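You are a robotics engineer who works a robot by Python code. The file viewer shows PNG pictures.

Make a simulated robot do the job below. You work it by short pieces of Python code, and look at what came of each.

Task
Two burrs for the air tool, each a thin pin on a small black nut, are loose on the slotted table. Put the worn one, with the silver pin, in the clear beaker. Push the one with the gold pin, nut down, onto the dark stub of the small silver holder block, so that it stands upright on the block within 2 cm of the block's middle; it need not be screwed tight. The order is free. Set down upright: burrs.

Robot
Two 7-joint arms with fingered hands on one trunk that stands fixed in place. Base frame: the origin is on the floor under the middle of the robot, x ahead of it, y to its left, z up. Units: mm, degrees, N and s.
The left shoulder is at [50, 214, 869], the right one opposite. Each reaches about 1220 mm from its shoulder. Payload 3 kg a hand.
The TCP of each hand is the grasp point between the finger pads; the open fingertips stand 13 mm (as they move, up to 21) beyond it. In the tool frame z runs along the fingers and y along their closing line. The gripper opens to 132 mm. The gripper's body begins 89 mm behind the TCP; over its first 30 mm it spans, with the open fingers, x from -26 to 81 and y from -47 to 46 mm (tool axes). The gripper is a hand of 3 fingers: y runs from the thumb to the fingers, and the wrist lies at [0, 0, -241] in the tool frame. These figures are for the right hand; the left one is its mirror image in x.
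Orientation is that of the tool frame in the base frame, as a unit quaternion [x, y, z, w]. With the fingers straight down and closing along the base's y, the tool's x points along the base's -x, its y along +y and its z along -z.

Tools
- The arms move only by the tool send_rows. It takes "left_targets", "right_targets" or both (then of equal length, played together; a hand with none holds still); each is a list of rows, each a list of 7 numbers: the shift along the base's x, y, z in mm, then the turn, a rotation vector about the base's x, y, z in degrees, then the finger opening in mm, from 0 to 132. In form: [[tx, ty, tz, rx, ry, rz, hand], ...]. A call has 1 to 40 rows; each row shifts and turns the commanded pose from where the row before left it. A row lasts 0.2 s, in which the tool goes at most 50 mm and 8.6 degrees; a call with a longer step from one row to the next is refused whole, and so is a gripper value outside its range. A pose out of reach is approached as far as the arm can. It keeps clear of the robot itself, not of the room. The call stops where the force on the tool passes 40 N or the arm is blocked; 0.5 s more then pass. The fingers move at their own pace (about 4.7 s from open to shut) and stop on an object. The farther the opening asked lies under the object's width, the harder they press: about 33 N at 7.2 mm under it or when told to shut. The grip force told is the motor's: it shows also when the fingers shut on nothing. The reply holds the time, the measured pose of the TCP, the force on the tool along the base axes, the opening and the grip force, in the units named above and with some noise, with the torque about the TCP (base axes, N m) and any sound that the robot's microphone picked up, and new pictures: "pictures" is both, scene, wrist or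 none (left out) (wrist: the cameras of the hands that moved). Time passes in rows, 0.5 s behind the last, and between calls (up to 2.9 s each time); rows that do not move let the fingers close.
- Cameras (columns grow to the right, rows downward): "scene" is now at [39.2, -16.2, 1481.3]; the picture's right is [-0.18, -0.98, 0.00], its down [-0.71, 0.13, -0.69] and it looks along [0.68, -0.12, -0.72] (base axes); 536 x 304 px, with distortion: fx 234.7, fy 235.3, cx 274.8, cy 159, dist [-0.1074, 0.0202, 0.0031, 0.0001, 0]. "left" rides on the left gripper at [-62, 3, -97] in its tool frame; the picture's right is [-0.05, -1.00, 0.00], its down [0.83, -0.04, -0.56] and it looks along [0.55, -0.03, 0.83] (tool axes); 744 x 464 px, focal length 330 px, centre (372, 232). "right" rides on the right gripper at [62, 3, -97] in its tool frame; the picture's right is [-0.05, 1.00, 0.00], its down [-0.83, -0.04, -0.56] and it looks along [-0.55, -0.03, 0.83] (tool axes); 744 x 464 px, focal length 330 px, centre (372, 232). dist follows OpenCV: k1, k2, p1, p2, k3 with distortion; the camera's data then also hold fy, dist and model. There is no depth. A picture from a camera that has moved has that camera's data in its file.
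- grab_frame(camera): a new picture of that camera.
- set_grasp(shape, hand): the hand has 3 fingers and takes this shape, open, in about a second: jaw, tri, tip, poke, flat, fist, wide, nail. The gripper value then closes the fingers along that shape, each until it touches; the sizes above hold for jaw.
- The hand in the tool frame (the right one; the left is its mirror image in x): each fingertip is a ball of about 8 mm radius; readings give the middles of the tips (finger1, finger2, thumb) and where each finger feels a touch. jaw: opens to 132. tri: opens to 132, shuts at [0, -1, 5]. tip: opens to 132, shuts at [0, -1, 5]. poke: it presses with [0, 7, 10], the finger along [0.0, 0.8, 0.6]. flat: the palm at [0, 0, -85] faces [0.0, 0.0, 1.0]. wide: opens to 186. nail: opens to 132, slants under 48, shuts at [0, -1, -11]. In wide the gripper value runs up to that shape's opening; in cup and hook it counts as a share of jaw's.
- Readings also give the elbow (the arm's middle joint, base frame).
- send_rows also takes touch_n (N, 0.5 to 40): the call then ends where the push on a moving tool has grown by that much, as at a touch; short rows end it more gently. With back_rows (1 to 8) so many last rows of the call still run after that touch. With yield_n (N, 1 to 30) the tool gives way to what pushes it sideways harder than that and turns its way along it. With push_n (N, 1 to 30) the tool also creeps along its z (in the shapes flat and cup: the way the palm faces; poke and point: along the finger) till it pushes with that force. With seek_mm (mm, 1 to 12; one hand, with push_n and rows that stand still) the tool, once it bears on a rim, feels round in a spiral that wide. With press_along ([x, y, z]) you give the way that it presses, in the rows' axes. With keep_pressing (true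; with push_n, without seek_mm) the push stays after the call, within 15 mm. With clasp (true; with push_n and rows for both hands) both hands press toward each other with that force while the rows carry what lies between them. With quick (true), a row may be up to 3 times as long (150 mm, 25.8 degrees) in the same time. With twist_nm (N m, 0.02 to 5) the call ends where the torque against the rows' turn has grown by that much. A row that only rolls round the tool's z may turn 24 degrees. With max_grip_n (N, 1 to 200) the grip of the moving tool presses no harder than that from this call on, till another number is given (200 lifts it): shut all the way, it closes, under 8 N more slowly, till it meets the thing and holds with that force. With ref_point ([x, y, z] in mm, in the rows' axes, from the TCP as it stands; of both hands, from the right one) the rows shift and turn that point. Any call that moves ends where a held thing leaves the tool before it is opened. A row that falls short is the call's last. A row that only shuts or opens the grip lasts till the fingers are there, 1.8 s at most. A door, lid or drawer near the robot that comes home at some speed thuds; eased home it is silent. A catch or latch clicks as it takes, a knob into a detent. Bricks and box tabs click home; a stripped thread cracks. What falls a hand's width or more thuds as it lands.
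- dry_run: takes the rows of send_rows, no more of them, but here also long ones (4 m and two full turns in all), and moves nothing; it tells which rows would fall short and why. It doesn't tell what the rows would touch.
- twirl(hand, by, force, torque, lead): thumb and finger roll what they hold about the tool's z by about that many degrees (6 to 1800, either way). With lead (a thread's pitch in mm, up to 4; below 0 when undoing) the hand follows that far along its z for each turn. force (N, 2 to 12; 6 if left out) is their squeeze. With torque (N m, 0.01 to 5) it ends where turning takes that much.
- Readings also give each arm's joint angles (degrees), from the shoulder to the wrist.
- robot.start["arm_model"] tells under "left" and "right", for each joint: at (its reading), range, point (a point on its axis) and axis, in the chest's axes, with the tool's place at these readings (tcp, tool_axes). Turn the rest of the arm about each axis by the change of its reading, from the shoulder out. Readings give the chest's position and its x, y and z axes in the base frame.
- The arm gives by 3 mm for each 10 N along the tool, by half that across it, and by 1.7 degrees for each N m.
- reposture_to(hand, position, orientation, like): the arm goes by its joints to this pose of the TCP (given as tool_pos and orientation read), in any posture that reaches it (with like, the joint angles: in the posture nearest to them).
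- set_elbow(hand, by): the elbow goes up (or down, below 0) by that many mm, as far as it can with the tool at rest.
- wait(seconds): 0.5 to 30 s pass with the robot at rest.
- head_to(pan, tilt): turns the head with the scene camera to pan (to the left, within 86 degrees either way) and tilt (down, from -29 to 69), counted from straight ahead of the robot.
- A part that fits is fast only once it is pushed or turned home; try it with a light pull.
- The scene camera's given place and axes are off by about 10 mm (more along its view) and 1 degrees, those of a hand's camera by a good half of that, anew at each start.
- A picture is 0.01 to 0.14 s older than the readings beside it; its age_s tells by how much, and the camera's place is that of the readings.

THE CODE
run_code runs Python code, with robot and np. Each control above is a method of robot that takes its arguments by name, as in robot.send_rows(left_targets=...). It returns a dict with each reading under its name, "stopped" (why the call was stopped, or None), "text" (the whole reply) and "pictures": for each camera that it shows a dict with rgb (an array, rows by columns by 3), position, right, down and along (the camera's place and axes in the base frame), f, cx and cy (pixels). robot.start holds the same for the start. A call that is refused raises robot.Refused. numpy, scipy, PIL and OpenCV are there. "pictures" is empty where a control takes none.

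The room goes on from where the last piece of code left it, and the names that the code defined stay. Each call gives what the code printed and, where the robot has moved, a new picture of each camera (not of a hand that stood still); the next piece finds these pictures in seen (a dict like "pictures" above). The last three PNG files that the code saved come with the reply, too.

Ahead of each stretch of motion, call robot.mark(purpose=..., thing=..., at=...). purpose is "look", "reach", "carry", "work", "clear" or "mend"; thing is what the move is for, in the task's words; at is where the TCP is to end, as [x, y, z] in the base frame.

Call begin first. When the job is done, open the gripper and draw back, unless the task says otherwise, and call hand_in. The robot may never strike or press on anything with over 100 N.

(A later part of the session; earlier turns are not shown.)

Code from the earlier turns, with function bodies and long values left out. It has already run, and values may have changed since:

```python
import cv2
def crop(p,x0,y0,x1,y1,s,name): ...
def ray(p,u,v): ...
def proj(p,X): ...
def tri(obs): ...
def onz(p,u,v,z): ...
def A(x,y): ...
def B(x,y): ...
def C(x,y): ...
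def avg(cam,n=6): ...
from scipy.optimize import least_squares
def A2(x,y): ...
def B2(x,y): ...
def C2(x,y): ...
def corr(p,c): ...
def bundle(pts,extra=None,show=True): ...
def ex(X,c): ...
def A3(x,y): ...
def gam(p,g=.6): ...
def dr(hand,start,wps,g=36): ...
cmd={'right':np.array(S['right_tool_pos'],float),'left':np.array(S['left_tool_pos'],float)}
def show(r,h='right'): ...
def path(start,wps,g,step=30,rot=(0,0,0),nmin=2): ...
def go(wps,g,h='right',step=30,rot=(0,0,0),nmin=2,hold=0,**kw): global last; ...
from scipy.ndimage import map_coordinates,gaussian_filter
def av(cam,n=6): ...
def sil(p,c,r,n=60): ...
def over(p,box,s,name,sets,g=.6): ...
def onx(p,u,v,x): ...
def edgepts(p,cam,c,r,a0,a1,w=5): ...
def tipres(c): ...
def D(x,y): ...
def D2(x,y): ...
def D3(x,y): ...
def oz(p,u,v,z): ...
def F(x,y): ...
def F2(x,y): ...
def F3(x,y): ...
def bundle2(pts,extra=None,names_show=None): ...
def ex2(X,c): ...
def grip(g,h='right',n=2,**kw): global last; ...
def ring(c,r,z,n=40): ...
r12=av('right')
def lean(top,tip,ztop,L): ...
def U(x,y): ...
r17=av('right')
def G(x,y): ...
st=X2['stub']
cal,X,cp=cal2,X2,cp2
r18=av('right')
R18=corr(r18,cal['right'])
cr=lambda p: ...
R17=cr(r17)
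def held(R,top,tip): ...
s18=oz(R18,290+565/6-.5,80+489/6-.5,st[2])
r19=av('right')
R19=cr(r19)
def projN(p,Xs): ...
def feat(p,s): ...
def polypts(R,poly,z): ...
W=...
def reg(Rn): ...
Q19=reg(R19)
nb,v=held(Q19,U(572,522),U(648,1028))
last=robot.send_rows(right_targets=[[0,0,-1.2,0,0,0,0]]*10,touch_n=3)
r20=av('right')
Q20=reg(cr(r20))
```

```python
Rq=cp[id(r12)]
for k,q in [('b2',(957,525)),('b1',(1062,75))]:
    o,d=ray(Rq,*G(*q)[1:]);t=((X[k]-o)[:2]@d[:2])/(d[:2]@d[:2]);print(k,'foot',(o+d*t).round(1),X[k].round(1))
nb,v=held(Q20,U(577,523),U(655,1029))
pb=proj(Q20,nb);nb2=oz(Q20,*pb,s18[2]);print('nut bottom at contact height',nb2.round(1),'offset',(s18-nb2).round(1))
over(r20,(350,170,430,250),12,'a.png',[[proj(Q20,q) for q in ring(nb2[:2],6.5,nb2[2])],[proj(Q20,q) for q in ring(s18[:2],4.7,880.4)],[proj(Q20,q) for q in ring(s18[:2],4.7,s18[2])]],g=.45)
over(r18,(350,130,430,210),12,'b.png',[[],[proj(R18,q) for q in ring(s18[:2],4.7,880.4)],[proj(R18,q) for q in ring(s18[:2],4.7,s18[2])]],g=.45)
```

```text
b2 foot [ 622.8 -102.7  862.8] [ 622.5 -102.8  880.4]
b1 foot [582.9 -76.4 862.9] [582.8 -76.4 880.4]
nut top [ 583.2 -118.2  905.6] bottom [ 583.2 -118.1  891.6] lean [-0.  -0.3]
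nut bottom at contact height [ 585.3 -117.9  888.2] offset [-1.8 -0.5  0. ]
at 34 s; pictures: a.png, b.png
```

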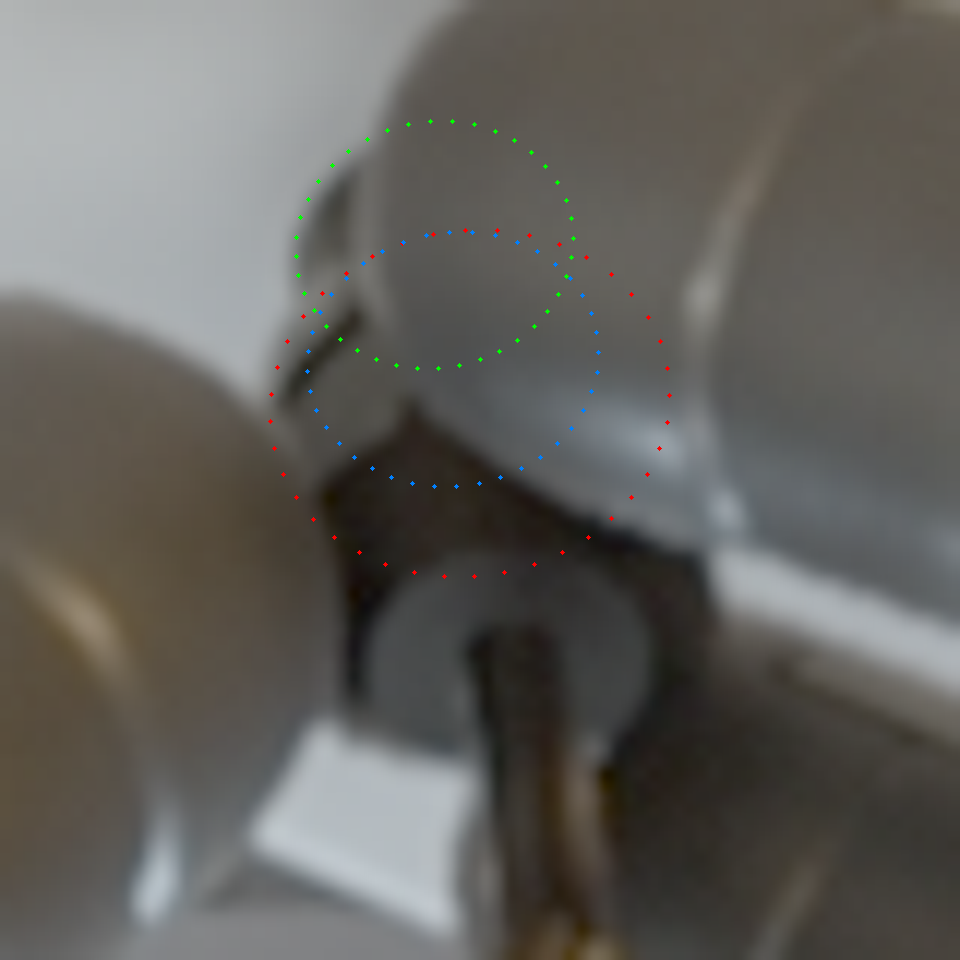

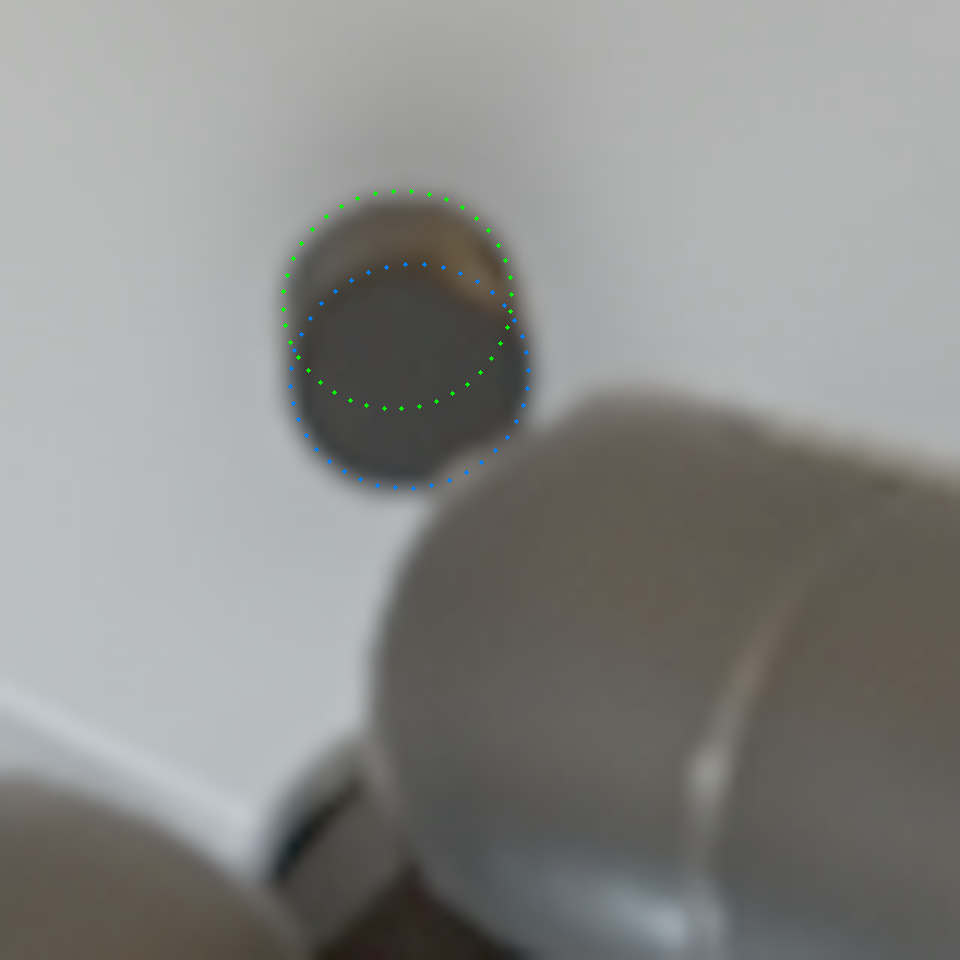

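```python
last=robot.send_rows(right_targets=[[-.6,-.14,0,0,0,0,0]]*3+[[0,0,-.3,0,0,0,0]]+[[0,0,-1.1,0,0,0,0]]*8,touch_n=3.5);show(last)
r21=av('right');Q21=reg(cr(r21));print('moved',(Q21['position']-Q20['position']).round(1))
crop(gam(r21,.5),310,150,470,310,7,'b.png')
```

```text
stopped: stopped in row 7 (right hand): the force on the tool changed by as much as was asked; the commanded pose now lies on the row's line, as far along as the tool got t 35.8
right_tool_pos: [582.2, -119.3, 903.7]
right_orientation: [-0.001, 1.0, 0.024, 0.014]
right_force: [-1.3, -0.1, 2.1]
right_wrist_torque: [0.01, 0.0, -0.02]
right_finger_gap: 2.0
right_finger_force: 7.1
right_shape: tip
right_fingertips: [[11.2, 7.3, 5.3], [-11.5, 9.5, 6.1], [0.2, -10.3, 3.8]]
right_touch: [[6.1, 4.3, 4.7], [-7.5, 6.2, 5.5], [0.1, -4.1, 3.9]]
right_joint angles: [-6.1, 8.9, -2.7, 24.4, 9.1, 18.0, -86.7]
right_elbow: [389.6, -154.0, 1359.1]
right joints allow a turn about the tool's z of: [280.0, -110.0]
stopped in row 7 (right hand): the force on the tool changed by as much as was asked; the commanded pose now lies on the row's line, as far along as the tool got
reg [ 0.53  2.02  4.66 -0.06 -0.33 -0.07] rms 0.0361 0.0702
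moved [-2.8  2.   4. ]
at 36 s; pictures: scene, b.png
```

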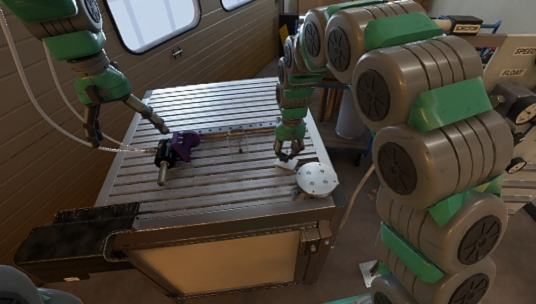

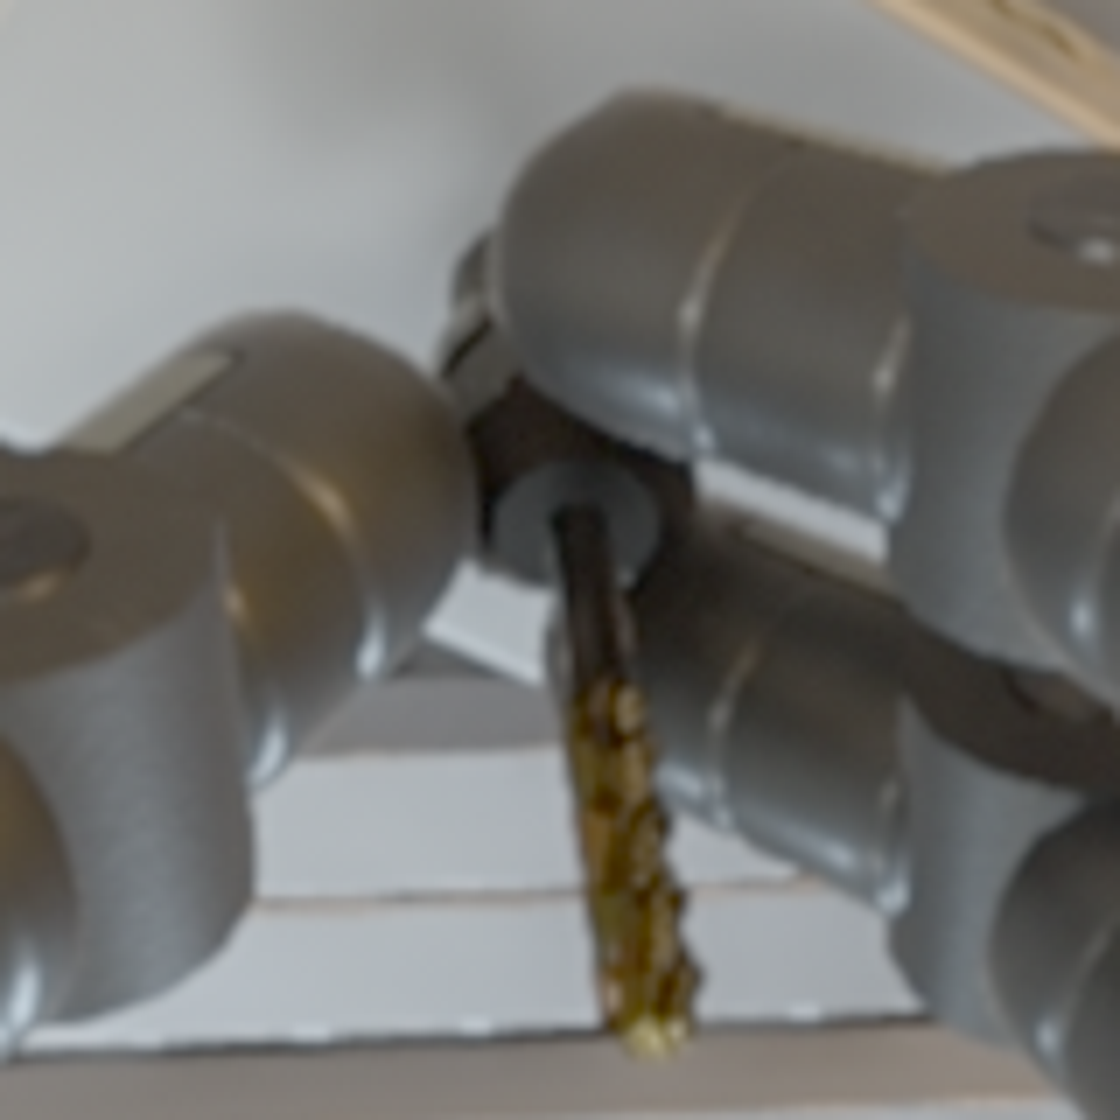

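```python
def rect(p,x0,x1,y0,y1,z,s=4):
    xs=np.arange(x0,x1,1/s);ys=np.arange(y0,y1,1/s);Xg,Yg=np.meshgrid(xs,ys,indexing='ij')
    q=projN(p,np.c_[Xg.ravel(),Yg.ravel(),np.full(Xg.size,z)]).astype(np.float32)
    return cv2.remap(np.asarray(gam(p,.6)['rgb']).astype(np.float32),q[:,0].reshape(Xg.shape),q[:,1].reshape(Xg.shape),cv2.INTER_CUBIC).clip(0,255).astype(np.uint8)
crop(gam(r17,.6),0,0,744,464,2,'a.png');crop(gam(r21,.6),0,0,744,464,2,'b.png')
def shift(a,b,box):
    x0,y0,x1,y1=box;fa=feat(a,1);fb=feat(b,1);v,u=np.mgrid[y0:y1,x0:x1]
    return least_squares(lambda s:(map_coordinates(fb,[v+s[1],u+s[0]],order=3)-fa[y0:y1,x0:x1]).ravel(),[.1,.1]).x.round(2)
for n,b in dict(blockcorner=(325,90,355,110),blockcorner2=(280,190,305,212),stub=(371,182,379,192),nuttop=(380,215,405,235),pin=(392,270,414,303),table=(295,40,320,65),disc=(120,90,200,115)).items():
    print(n,shift(r19,r20,b),shift(r20,r21,b))
```

```text
blockcorner [ 0.51 -0.11] [ 0.21 -0.14]
blockcorner2 [ 0.35 -0.24] [ 0.11 -0.09]
stub [0.43 0.02] [-0.17  0.01]
nuttop [ 0.73 -0.02] [-0.04  0.15]
pin [0.85 0.06] [-0.07  0.42]
table [ 0.52 -0.07] [0.13 2.62]
disc [0.8  0.05] [1.15 3.7 ]
at 36 s; pictures: a.png, b.png
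```

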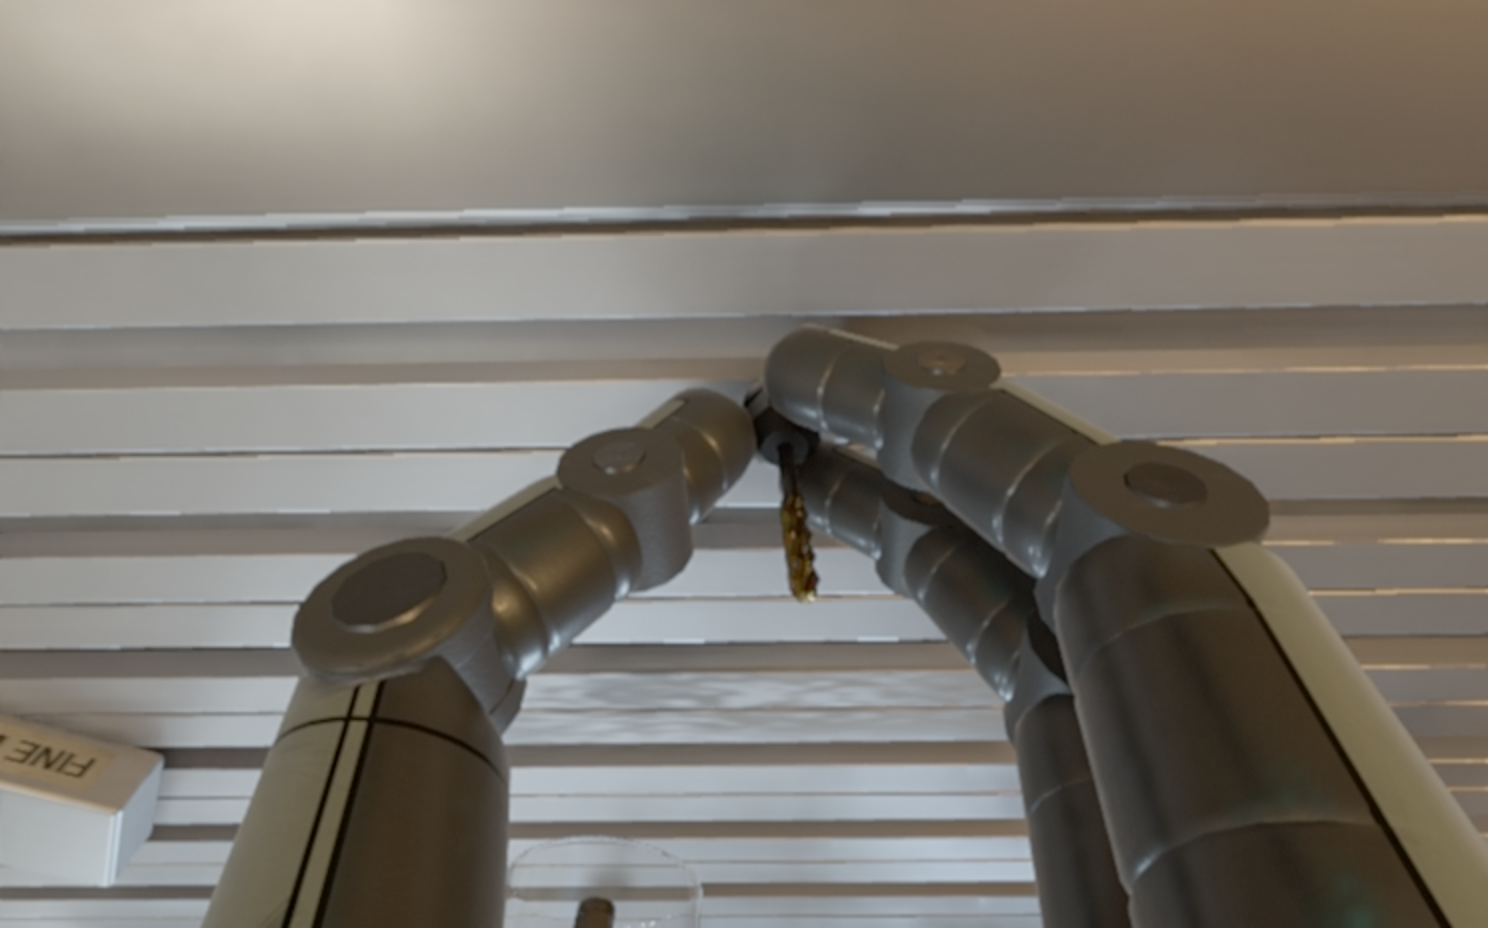

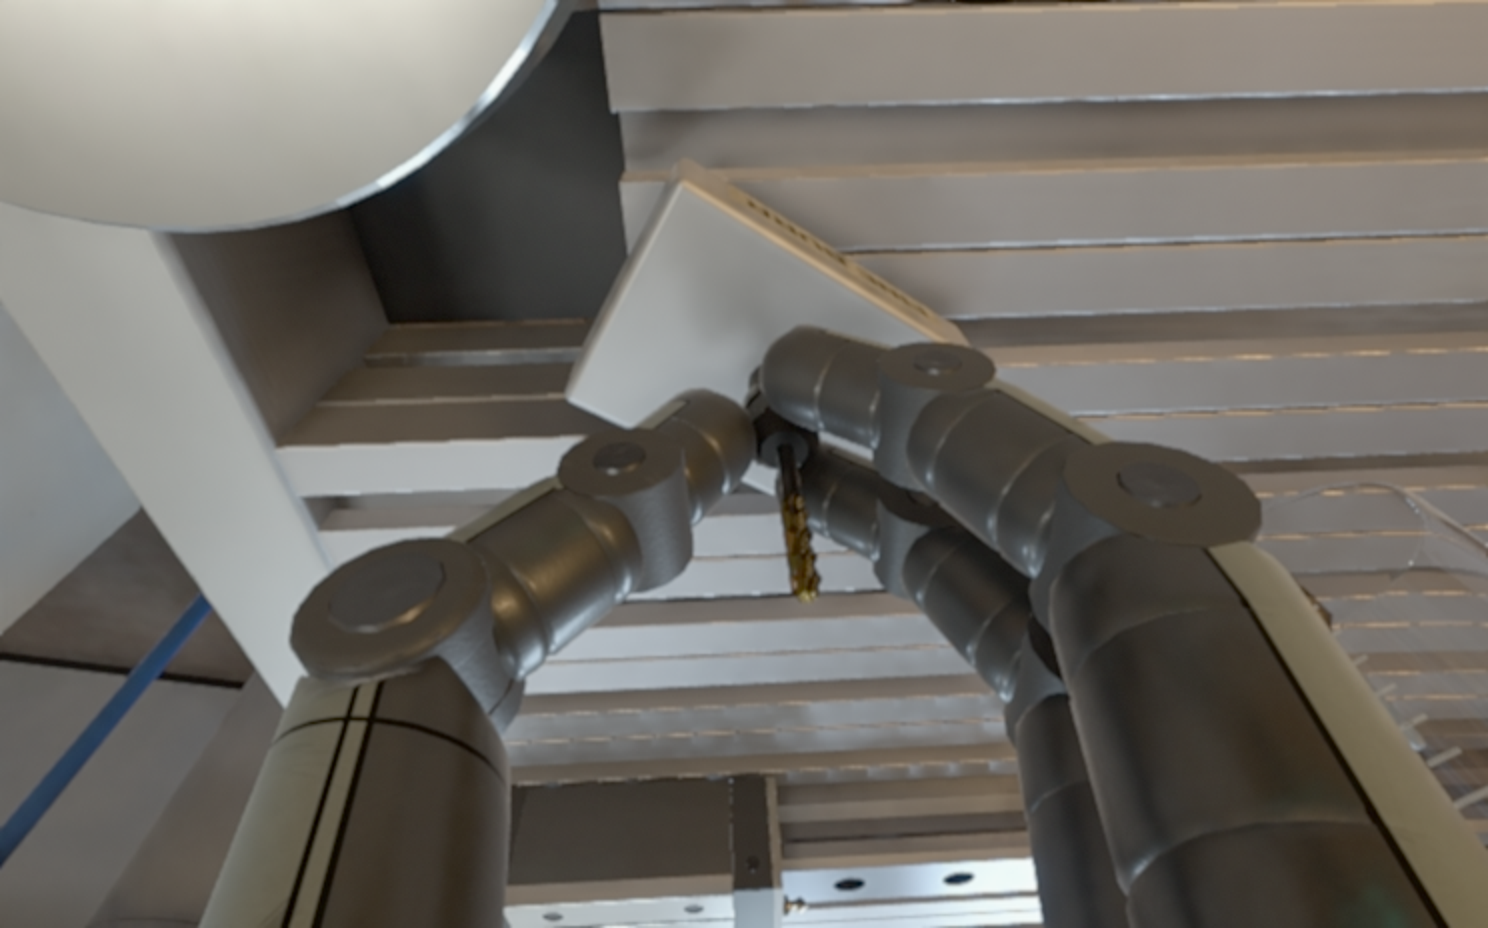

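```python
def edge(p,u,v):
    g=gaussian_filter(np.asarray(p['rgb'],float).mean(2),[.6,5]);t=np.arange(-2.5,2.5,.05)
    pr=map_coordinates(g,[v/2-.5+t,np.full(len(t),u/2-.5)],order=3);return u/2-.5,v/2-.5+t[np.argmin(np.gradient(pr))]
E17=[(200,326,0),(600,319,0),(1200,307,0),(100,517,1),(300,514,1),(1400,501,1),(100,650,2),(700,643,2),(1400,636,2),(220,747,3),(700,742,3),(900,740,3),(800,821,4),(950,820,4),(800,882,5),(950,881,5)]
E21=[(800,106,0),(1200,97,0),(1400,93,0),(1050,314,1),(1400,303,1),(420,491,2),(1400,458,2),(700,600,3),(850,594,3),(600,690,4),(900,679,4),(600,760,5),(900,748,5)]
out=[]
for p,EE in [(r17,E17),(r21,E21)]:
    R=cr(p);ee=[(edge(p,u,v),k) for u,v,k in EE]
    def res(x):
        q=corr(R,np.r_[0,0,0,x[3:]]);W_=np.array([oz(q,*e,q['position'][2]-100)-q['position'] for e,k in ee]);k=np.array([k for e,k in ee])
        return np.r_[(W_[:,0]+x[2]*W_[:,1]-x[0]-x[1]*k)/(.1*(1+(W_[:,0]/100)**2)),x[3:]/.3]
    s=least_squares(res,[30,35,0,0,0,0]);print(s.x.round(2),s.fun.std().round(2),R['position'].round(1));out.append(s.x[1])
h=R17['position'][2]-862.8;print('h17',h,'pitch',out[0]*h/100,'rise',h*(out[0]/out[1]-1))
```

```text
[39.42 38.25 -0.04  0.1   0.06  0.04] 0.42 [415.  101.4 973.6]
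[ 1.268e+01  3.121e+01 -4.000e-02 -3.000e-02  4.000e-02  3.000e-02] 0.36 [ 516.2 -125.7  998.3]
h17 110.75377815195714 pitch 42.363806144961075 rise 24.97399731413228
at 36 s; pictures: none, as the robot has not moved
```

```python
last=robot.send_rows(right_targets=[[0,0,-.9,0,0,0,0]]*12,touch_n=8);show(last)
r22=av('right')
BX=dict(blockcorner=(325,90,355,110),blockcorner2=(280,190,305,212),stub=(371,182,379,192),nuttop=(380,215,405,235),pin=(392,270,414,303),table=(295,40,320,65),disc=(120,90,200,115))
for n,b in BX.items(): print(n,shift(r21,r22,b))
crop(gam(r22,.5),310,150,470,310,7,'b.png')
```

```text
stopped: stopped in row 7 (right hand): the force on the tool changed by as much as was asked; the commanded pose now lies on the row's line, as far along as the tool got t 37.8
right_tool_pos: [582.3, -121.0, 901.9]
right_orientation: [-0.001, 1.0, 0.024, 0.014]
right_force: [0.5, 0.4, 3.6]
right_wrist_torque: [-0.01, 0.01, 0.01]
right_finger_gap: 2.0
right_finger_force: 7.3
right_shape: tip
right_fingertips: [[11.2, 7.3, 5.3], [-12.4, 8.9, 5.6], [0.2, -10.3, 3.8]]
right_touch: [[5.9, 5.1, 4.7], [-7.3, 6.9, 5.2], [-0.6, -3.2, 4.7]]
right_joint angles: [-6.1, 8.9, -2.7, 24.5, 9.0, 17.9, -86.8]
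right_elbow: [391.0, -155.9, 1353.8]
right joints allow a turn about the tool's z of: [280.0, -110.0]
stopped in row 7 (right hand): the force on the tool changed by as much as was asked; the commanded pose now lies on the row's line, as far along as the tool got
blockcorner [ 1.66 -0.03]
blockcorner2 [0.31 0.9 ]
stub [1.1  1.38]
nuttop [1.72 1.68]
pin [2.4 2.9]
table [1.23 0.31]
disc [-0.2   1.04]
at 38 s; pictures: scene, b.png
```

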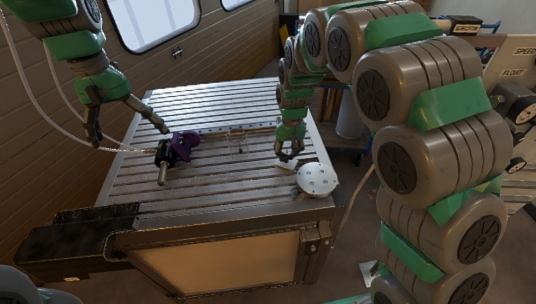

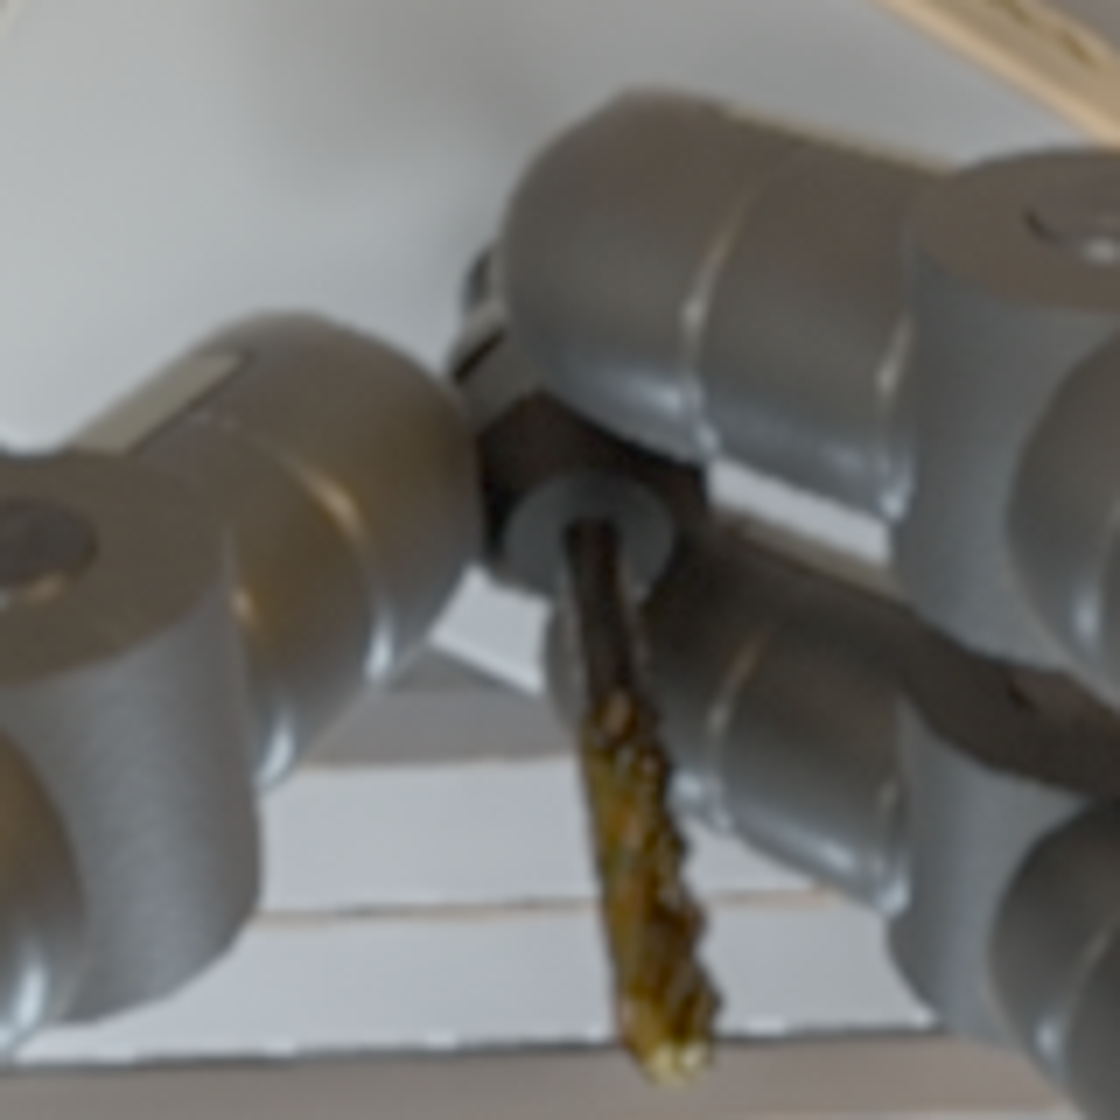

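```python
robot.mark(purpose='work',thing='burr with the gold pin',at=[582,-121,905])
last=robot.send_rows(right_targets=[[0,0,1.2,0,0,0,0]]*3+[[0,0,0,0,0,0,0]]*2);show(last)
r23=av('right')
for n,b in BX.items(): print(n,shift(r22,r23,b))
crop(gam(r23,.5),310,150,470,310,7,'b.png')
```

```text
stopped: None t 38.8
right_tool_pos: [580.6, -122.1, 904.0]
right_orientation: [0.0, 1.0, 0.024, 0.012]
right_force: [-1.9, -0.9, -2.1]
right_mean force: [0.32, 0.12, -1.78]
right_wrist_torque: [-0.01, 0.01, 0.0]
right_finger_gap: 1.6
right_finger_force: 5.2
right_shape: tip
right_fingertips: [[11.2, 7.3, 5.3], [-12.2, 7.9, 5.3], [0.4, -11.1, 3.8]]
right_touch: [[5.3, 4.2, 5.3], [-6.9, 5.0, 4.5], [-0.1, -4.2, 4.2]]
right_joint angles: [-6.1, 8.9, -2.7, 24.4, 8.9, 18.0, -86.7]
right_elbow: [389.3, -152.5, 1355.6]
right joints allow a turn about the tool's z of: [280.0, -110.0]
blockcorner [ 0.26 -0.79]
blockcorner2 [-0.33 -1.92]
stub [-1.31 -0.01]
nuttop [-2.39 -1.05]
pin [-4.7  -2.03]
table [0.94 0.04]
disc [ 3.98 -0.86]
at 39 s; pictures: scene, b.png
```

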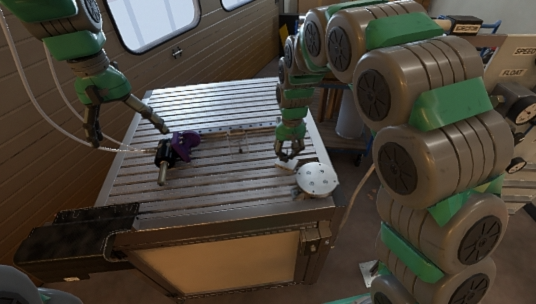

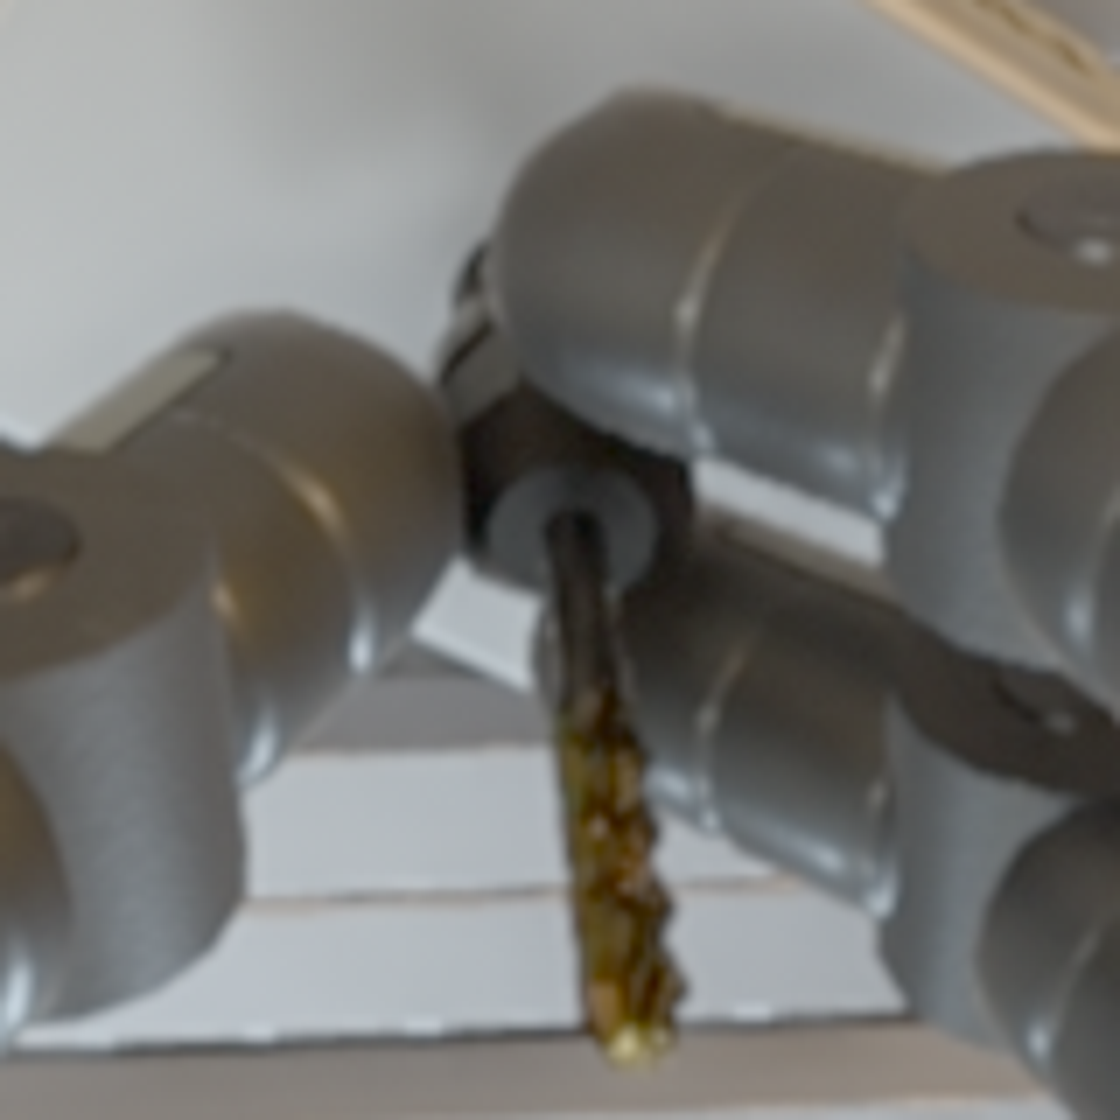

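```python
robot.mark(purpose='work',thing='burr with the gold pin',at=[582,-121,900])
last=robot.send_rows(right_targets=[[0,0,-1.1,0,0,0,0]]*15,touch_n=19,max_grip_n=15);show(last)
r24=av('right')
for n,b in BX.items(): print(n,shift(r22,r24,b))
crop(gam(r24,.5),310,150,470,310,7,'b.png')
```

```text
stopped: stopped in row 14 (right hand): the force on the tool changed by as much as was asked; the commanded pose now lies on the row's line, as far along as the tool got t 42.1
right_tool_pos: [582.9, -121.9, 899.4]
right_orientation: [-0.001, 1.0, 0.025, 0.015]
right_force: [0.3, 0.2, 3.5]
right_wrist_torque: [-0.01, 0.0, 0.03]
right_finger_gap: 1.4
right_finger_force: 15.3
right_shape: tip
right_fingertips: [[11.7, 4.7, 3.7], [-12.2, 7.9, 5.3], [-0.1, -9.4, 3.5]]
right_touch: [[5.7, 4.7, 2.9], [-6.1, 5.6, 5.0], [0.0, -3.2, 3.5]]
right_joint angles: [-6.2, 8.9, -2.4, 24.6, 8.7, 17.6, -86.8]
right_elbow: [388.9, -155.3, 1351.5]
right joints allow a turn about the tool's z of: [280.0, -110.0]
stopped in row 14 (right hand): the force on the tool changed by as much as was asked; the commanded pose now lies on the row's line, as far along as the tool got
blockcorner [ 3.36 -0.37]
blockcorner2 [0.08 0.6 ]
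stub [19.4   2.58]
nuttop [2.5 4.2]
pin [ 1.71 -4.77]
table [-0.21 -0.69]
disc [-3.24  1.85]
at 42 s; pictures: scene, right, b.png
```

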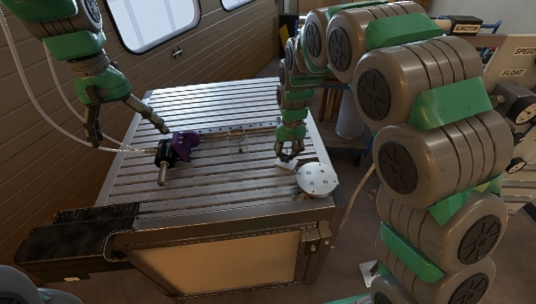

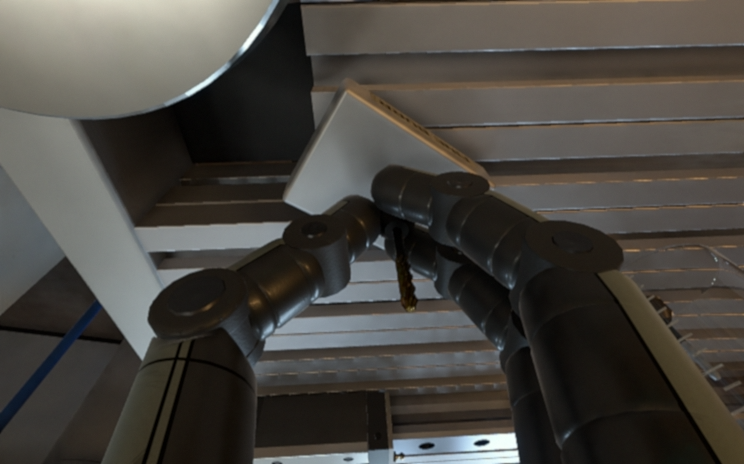

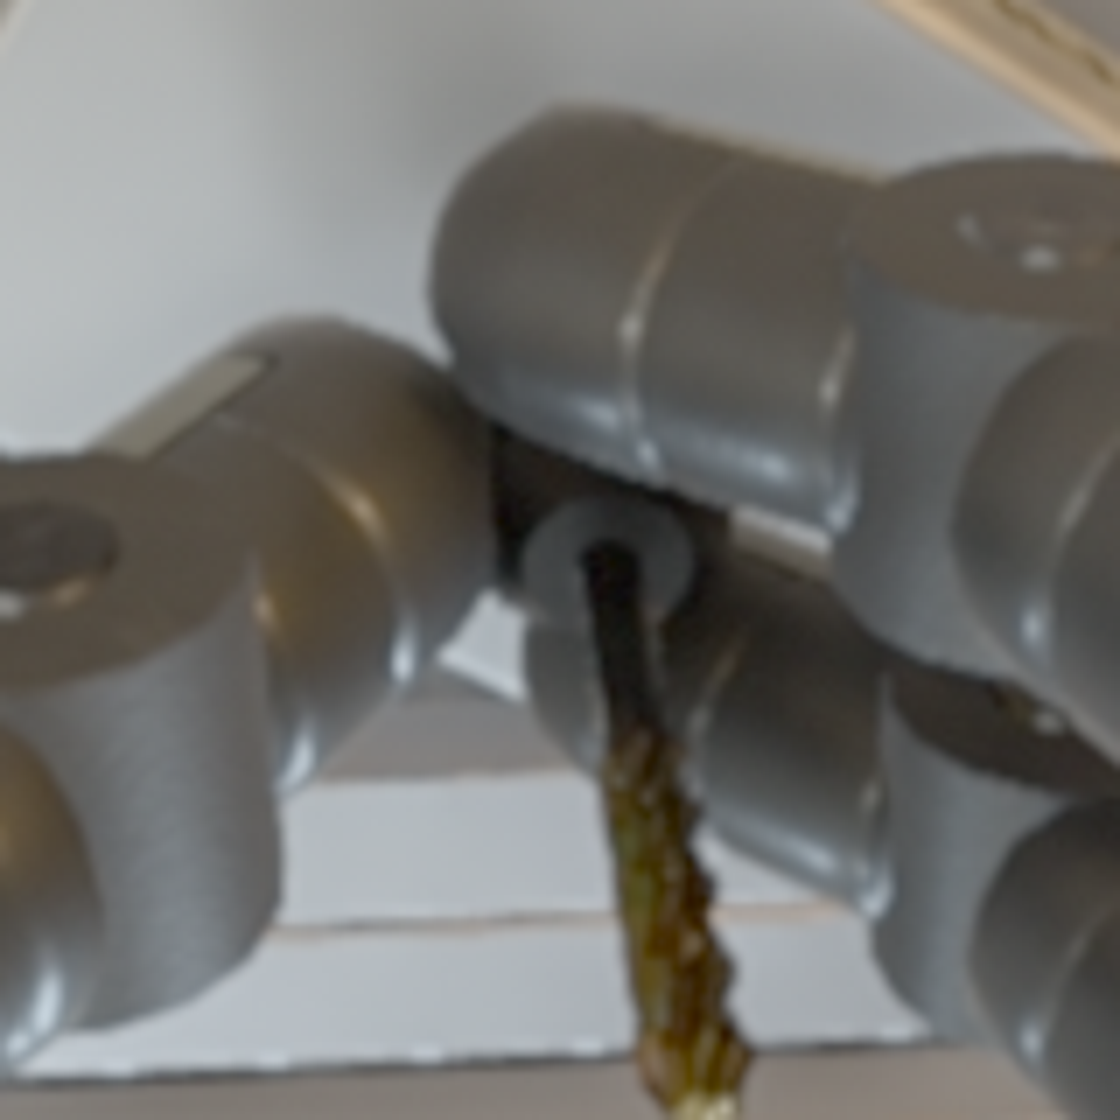

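```python
p0=np.array(last['right_tool_pos'],float);tg=np.array([500,-125,1015.])
robot.mark(purpose='clear',thing='burr with the gold pin',at=tg.tolist())
rows=[[0,0,0,0,0,0,24],[0,0,6,0,0,0,70],[0,0,14,0,0,0,70]]+path(p0+[0,0,20],[p0+[-2,0,62],tg],70,step=24,rot=(-2.8,1.5,0))
last=robot.send_rows(right_targets=rows);show(last);cmd['right']=tg
r25=av('right');s25=av('scene');R25=cr(r25)
crop(gam(r25,.6),310,190,450,330,8,'a.png')
crop(gam(s25,.7),200,110,350,215,8,'b.png')
crop(gam(r25,.6),0,0,744,464,2,'c.png')
```

```text
stopped: None t 45.3
right_tool_pos: [500.2, -123.4, 1013.3]
right_orientation: [-0.001, 1.0, -0.001, 0.003]
right_force: [-0.2, -0.6, 0.5]
right_wrist_torque: [0.02, 0.05, 0.03]
right_finger_gap: 71.0
right_finger_force: 0.0
right_shape: tip
right_fingertips: [[12.7, 43.2, 5.1], [-11.8, 42.3, 4.3], [0.3, -43.9, 4.0]]
right_joint angles: [-8.0, 3.5, -3.8, 25.2, 8.0, 22.8, -83.6]
right_elbow: [283.8, -145.6, 1426.9]
right joints allow a turn about the tool's z of: [280.0, -120.0]
at 45 s; pictures: scene, right, a.png, b.png, c.png
```

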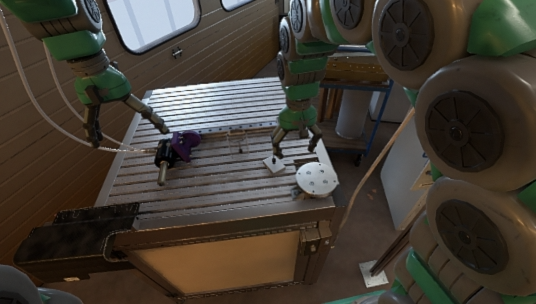

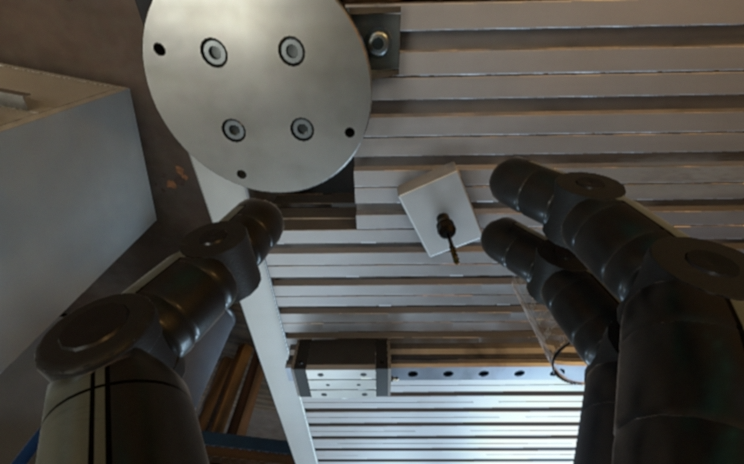

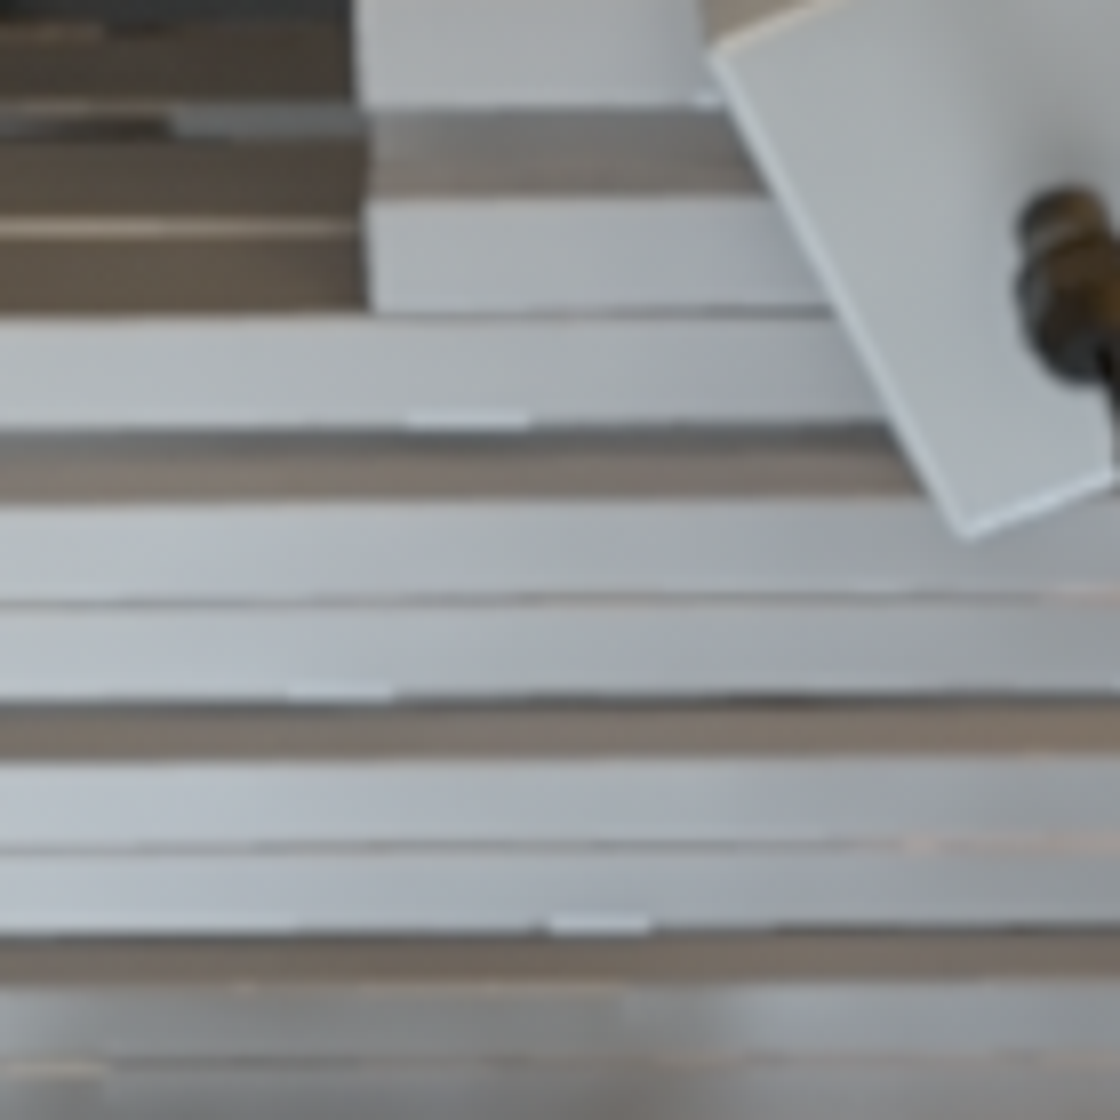

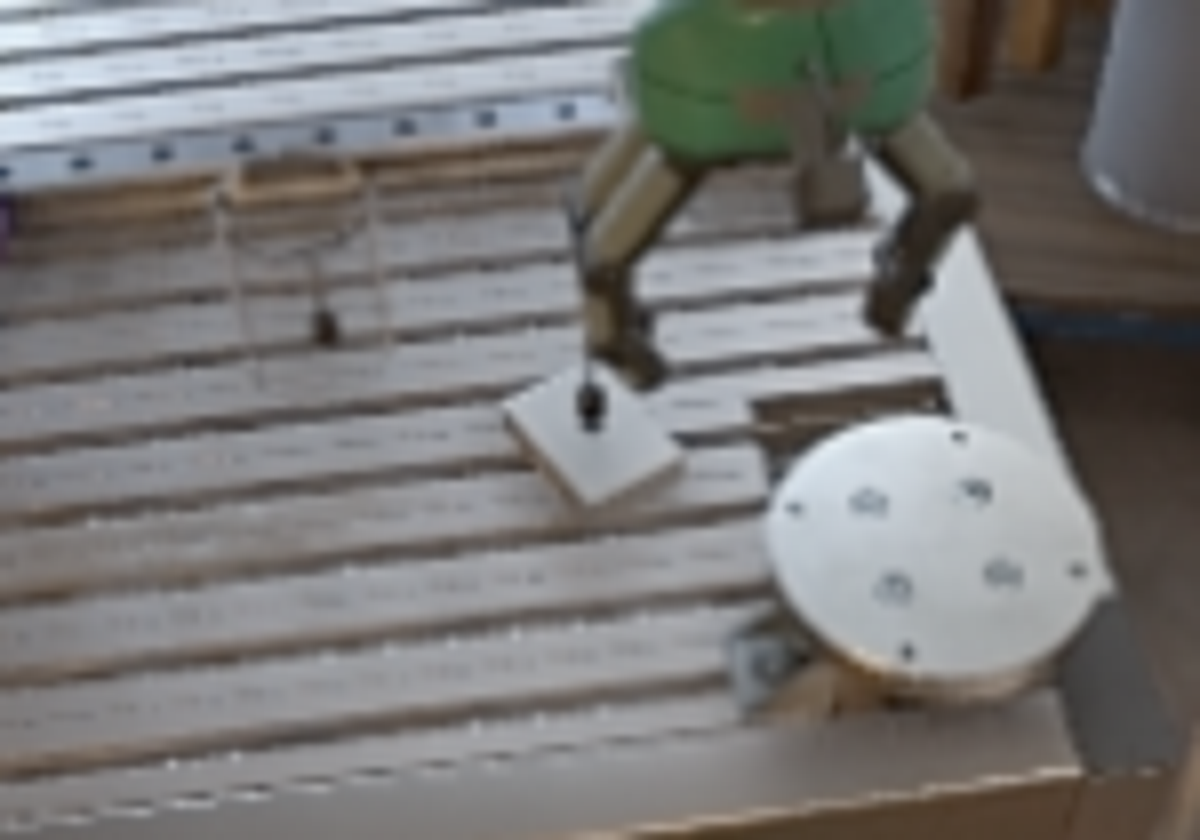

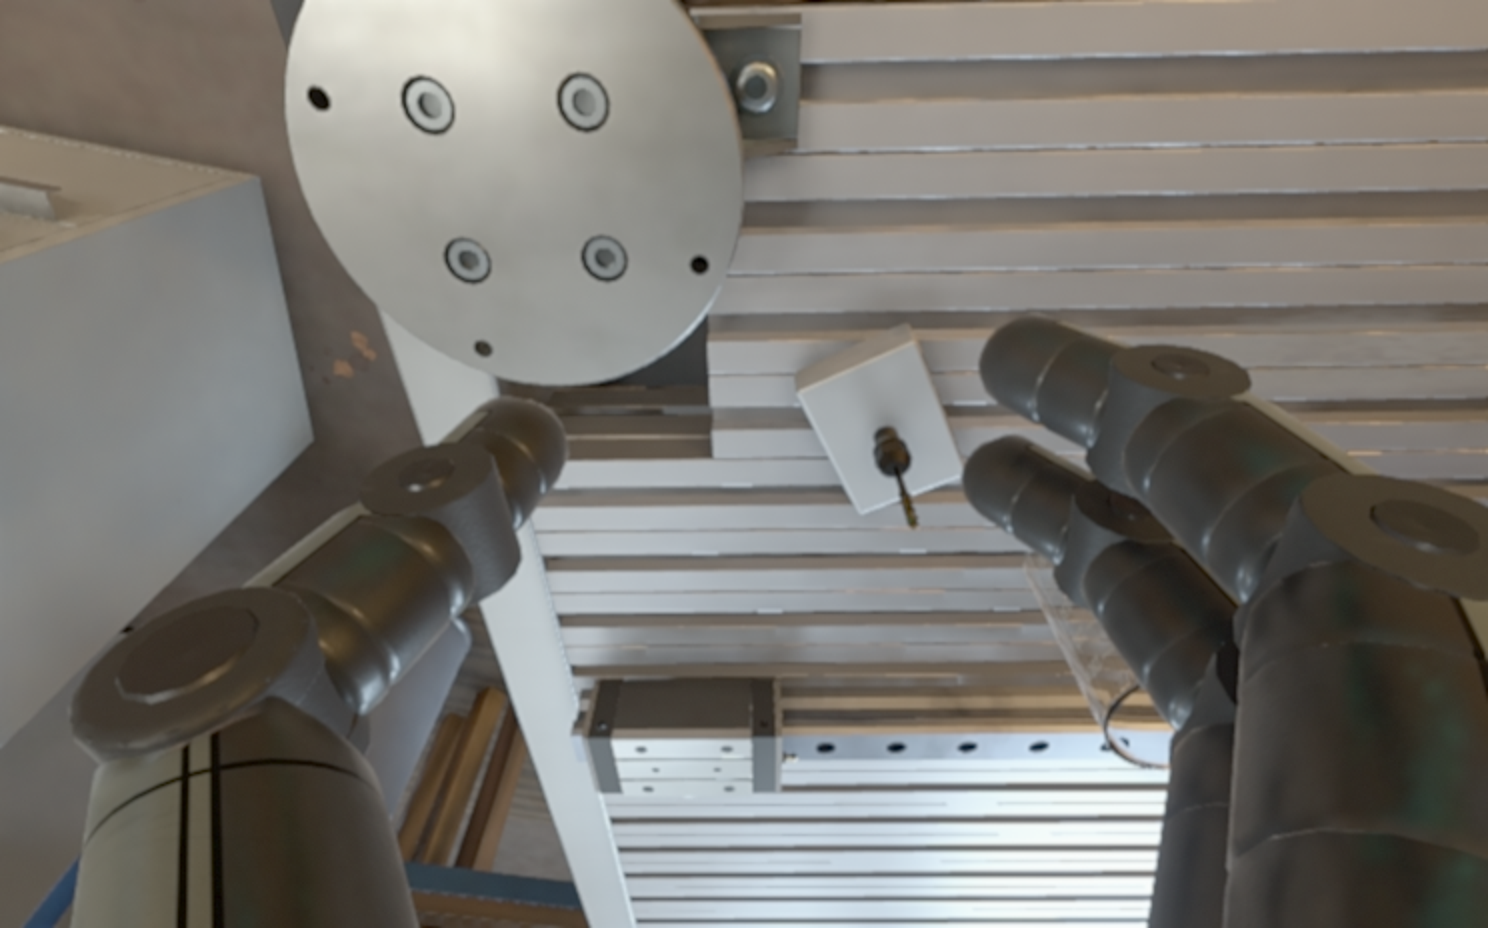

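```python
print(last['text'])
crop(gam(r25,.6),380,150,500,280,9,'a.png')
cn=np.array([oz(R25,x/2-.5,y/2-.5,880.4) for x,y in [(963,476),(861,514),(798,394),(913,341)]]);print(cn.round(1),cn.mean(0))
old=np.array([X[k] for k in ['b1','b2','b3','b4']]);print(old.round(1),old.mean(0))
def ang(c):
    d=(c[0]-c[3])+(c[1]-c[2]);return np.degrees(np.arctan2(d[1],d[0])),np.linalg.norm(d)/2
print(ang(cn),ang(old),np.linalg.norm(cn.mean(0)-old.mean(0)))
print('disc check',onz(R25,700/2-.5,264/2-.5,X['d2'][2]),X['d2'])
```

```text
time_s: 45.3
left_tool_pos: [469.5, 253.5, 1162.2]
left_orientation: [0.0, 1.0, 0.0, -0.001]
left_force: [-0.5, -0.3, -0.8]
left_wrist_torque: [-0.03, 0.01, 0.03]
left_finger_gap: 131.9
left_finger_force: 0.2
left_shape: jaw
left_fingertips: [[-12.2, 74.4, 5.5], [13.0, 74.4, 5.4], [-0.4, -74.8, 4.1]]
left_joint angles: [8.4, 1.3, -2.0, 20.1, 4.0, 31.9, 82.2]
left_elbow: [223.6, 220.8, 1488.7]
right_tool_pos: [500.2, -123.4, 1013.3]
right_orientation: [-0.001, 1.0, -0.001, 0.003]
right_force: [-0.2, -0.6, 0.5]
right_wrist_torque: [0.02, 0.05, 0.03]
right_finger_gap: 71.0
right_finger_force: 0.0
right_shape: tip
right_fingertips: [[12.7, 43.2, 5.1], [-11.8, 42.3, 4.3], [0.3, -43.9, 4.0]]
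right_joint angles: [-8.0, 3.5, -3.8, 25.2, 8.0, 22.8, -83.6]
right_elbow: [283.8, -145.6, 1426.9]
right joints allow a turn about the tool's z of: [280.0, -120.0]
chest position: [0.9, 0.1, 954.0]
chest axes: [[1.0, 0.0, 0.0], [0.0, 1.0, 0.0], [0.0, 0.0, 1.0]]
head pan, tilt: [-10.3, 46.3]
[[ 605.1  -40.2  880.4]
 [ 623.9  -83.   880.4]
 [ 561.7 -110.6  880.4]
 [ 541.3  -67.2  880.4]] [583.01995247 -75.24824296 880.4       ]
[[ 582.8  -76.4  880.4]
 [ 622.5 -102.8  880.4]
 [ 584.6 -159.9  880.5]
 [ 543.3 -131.9  880.4]] [ 583.32911201 -117.74989852  880.41695244]
(np.float64(23.442905302612623), np.float64(68.66898098359579)) (np.float64(55.49569878714185), np.float64(68.32843349157318)) 42.50278335269149
disc check [ 499.2 -142.   909.2] [ 500.50056936 -141.4098934   909.21363271]
at 45 s; pictures: a.png
```

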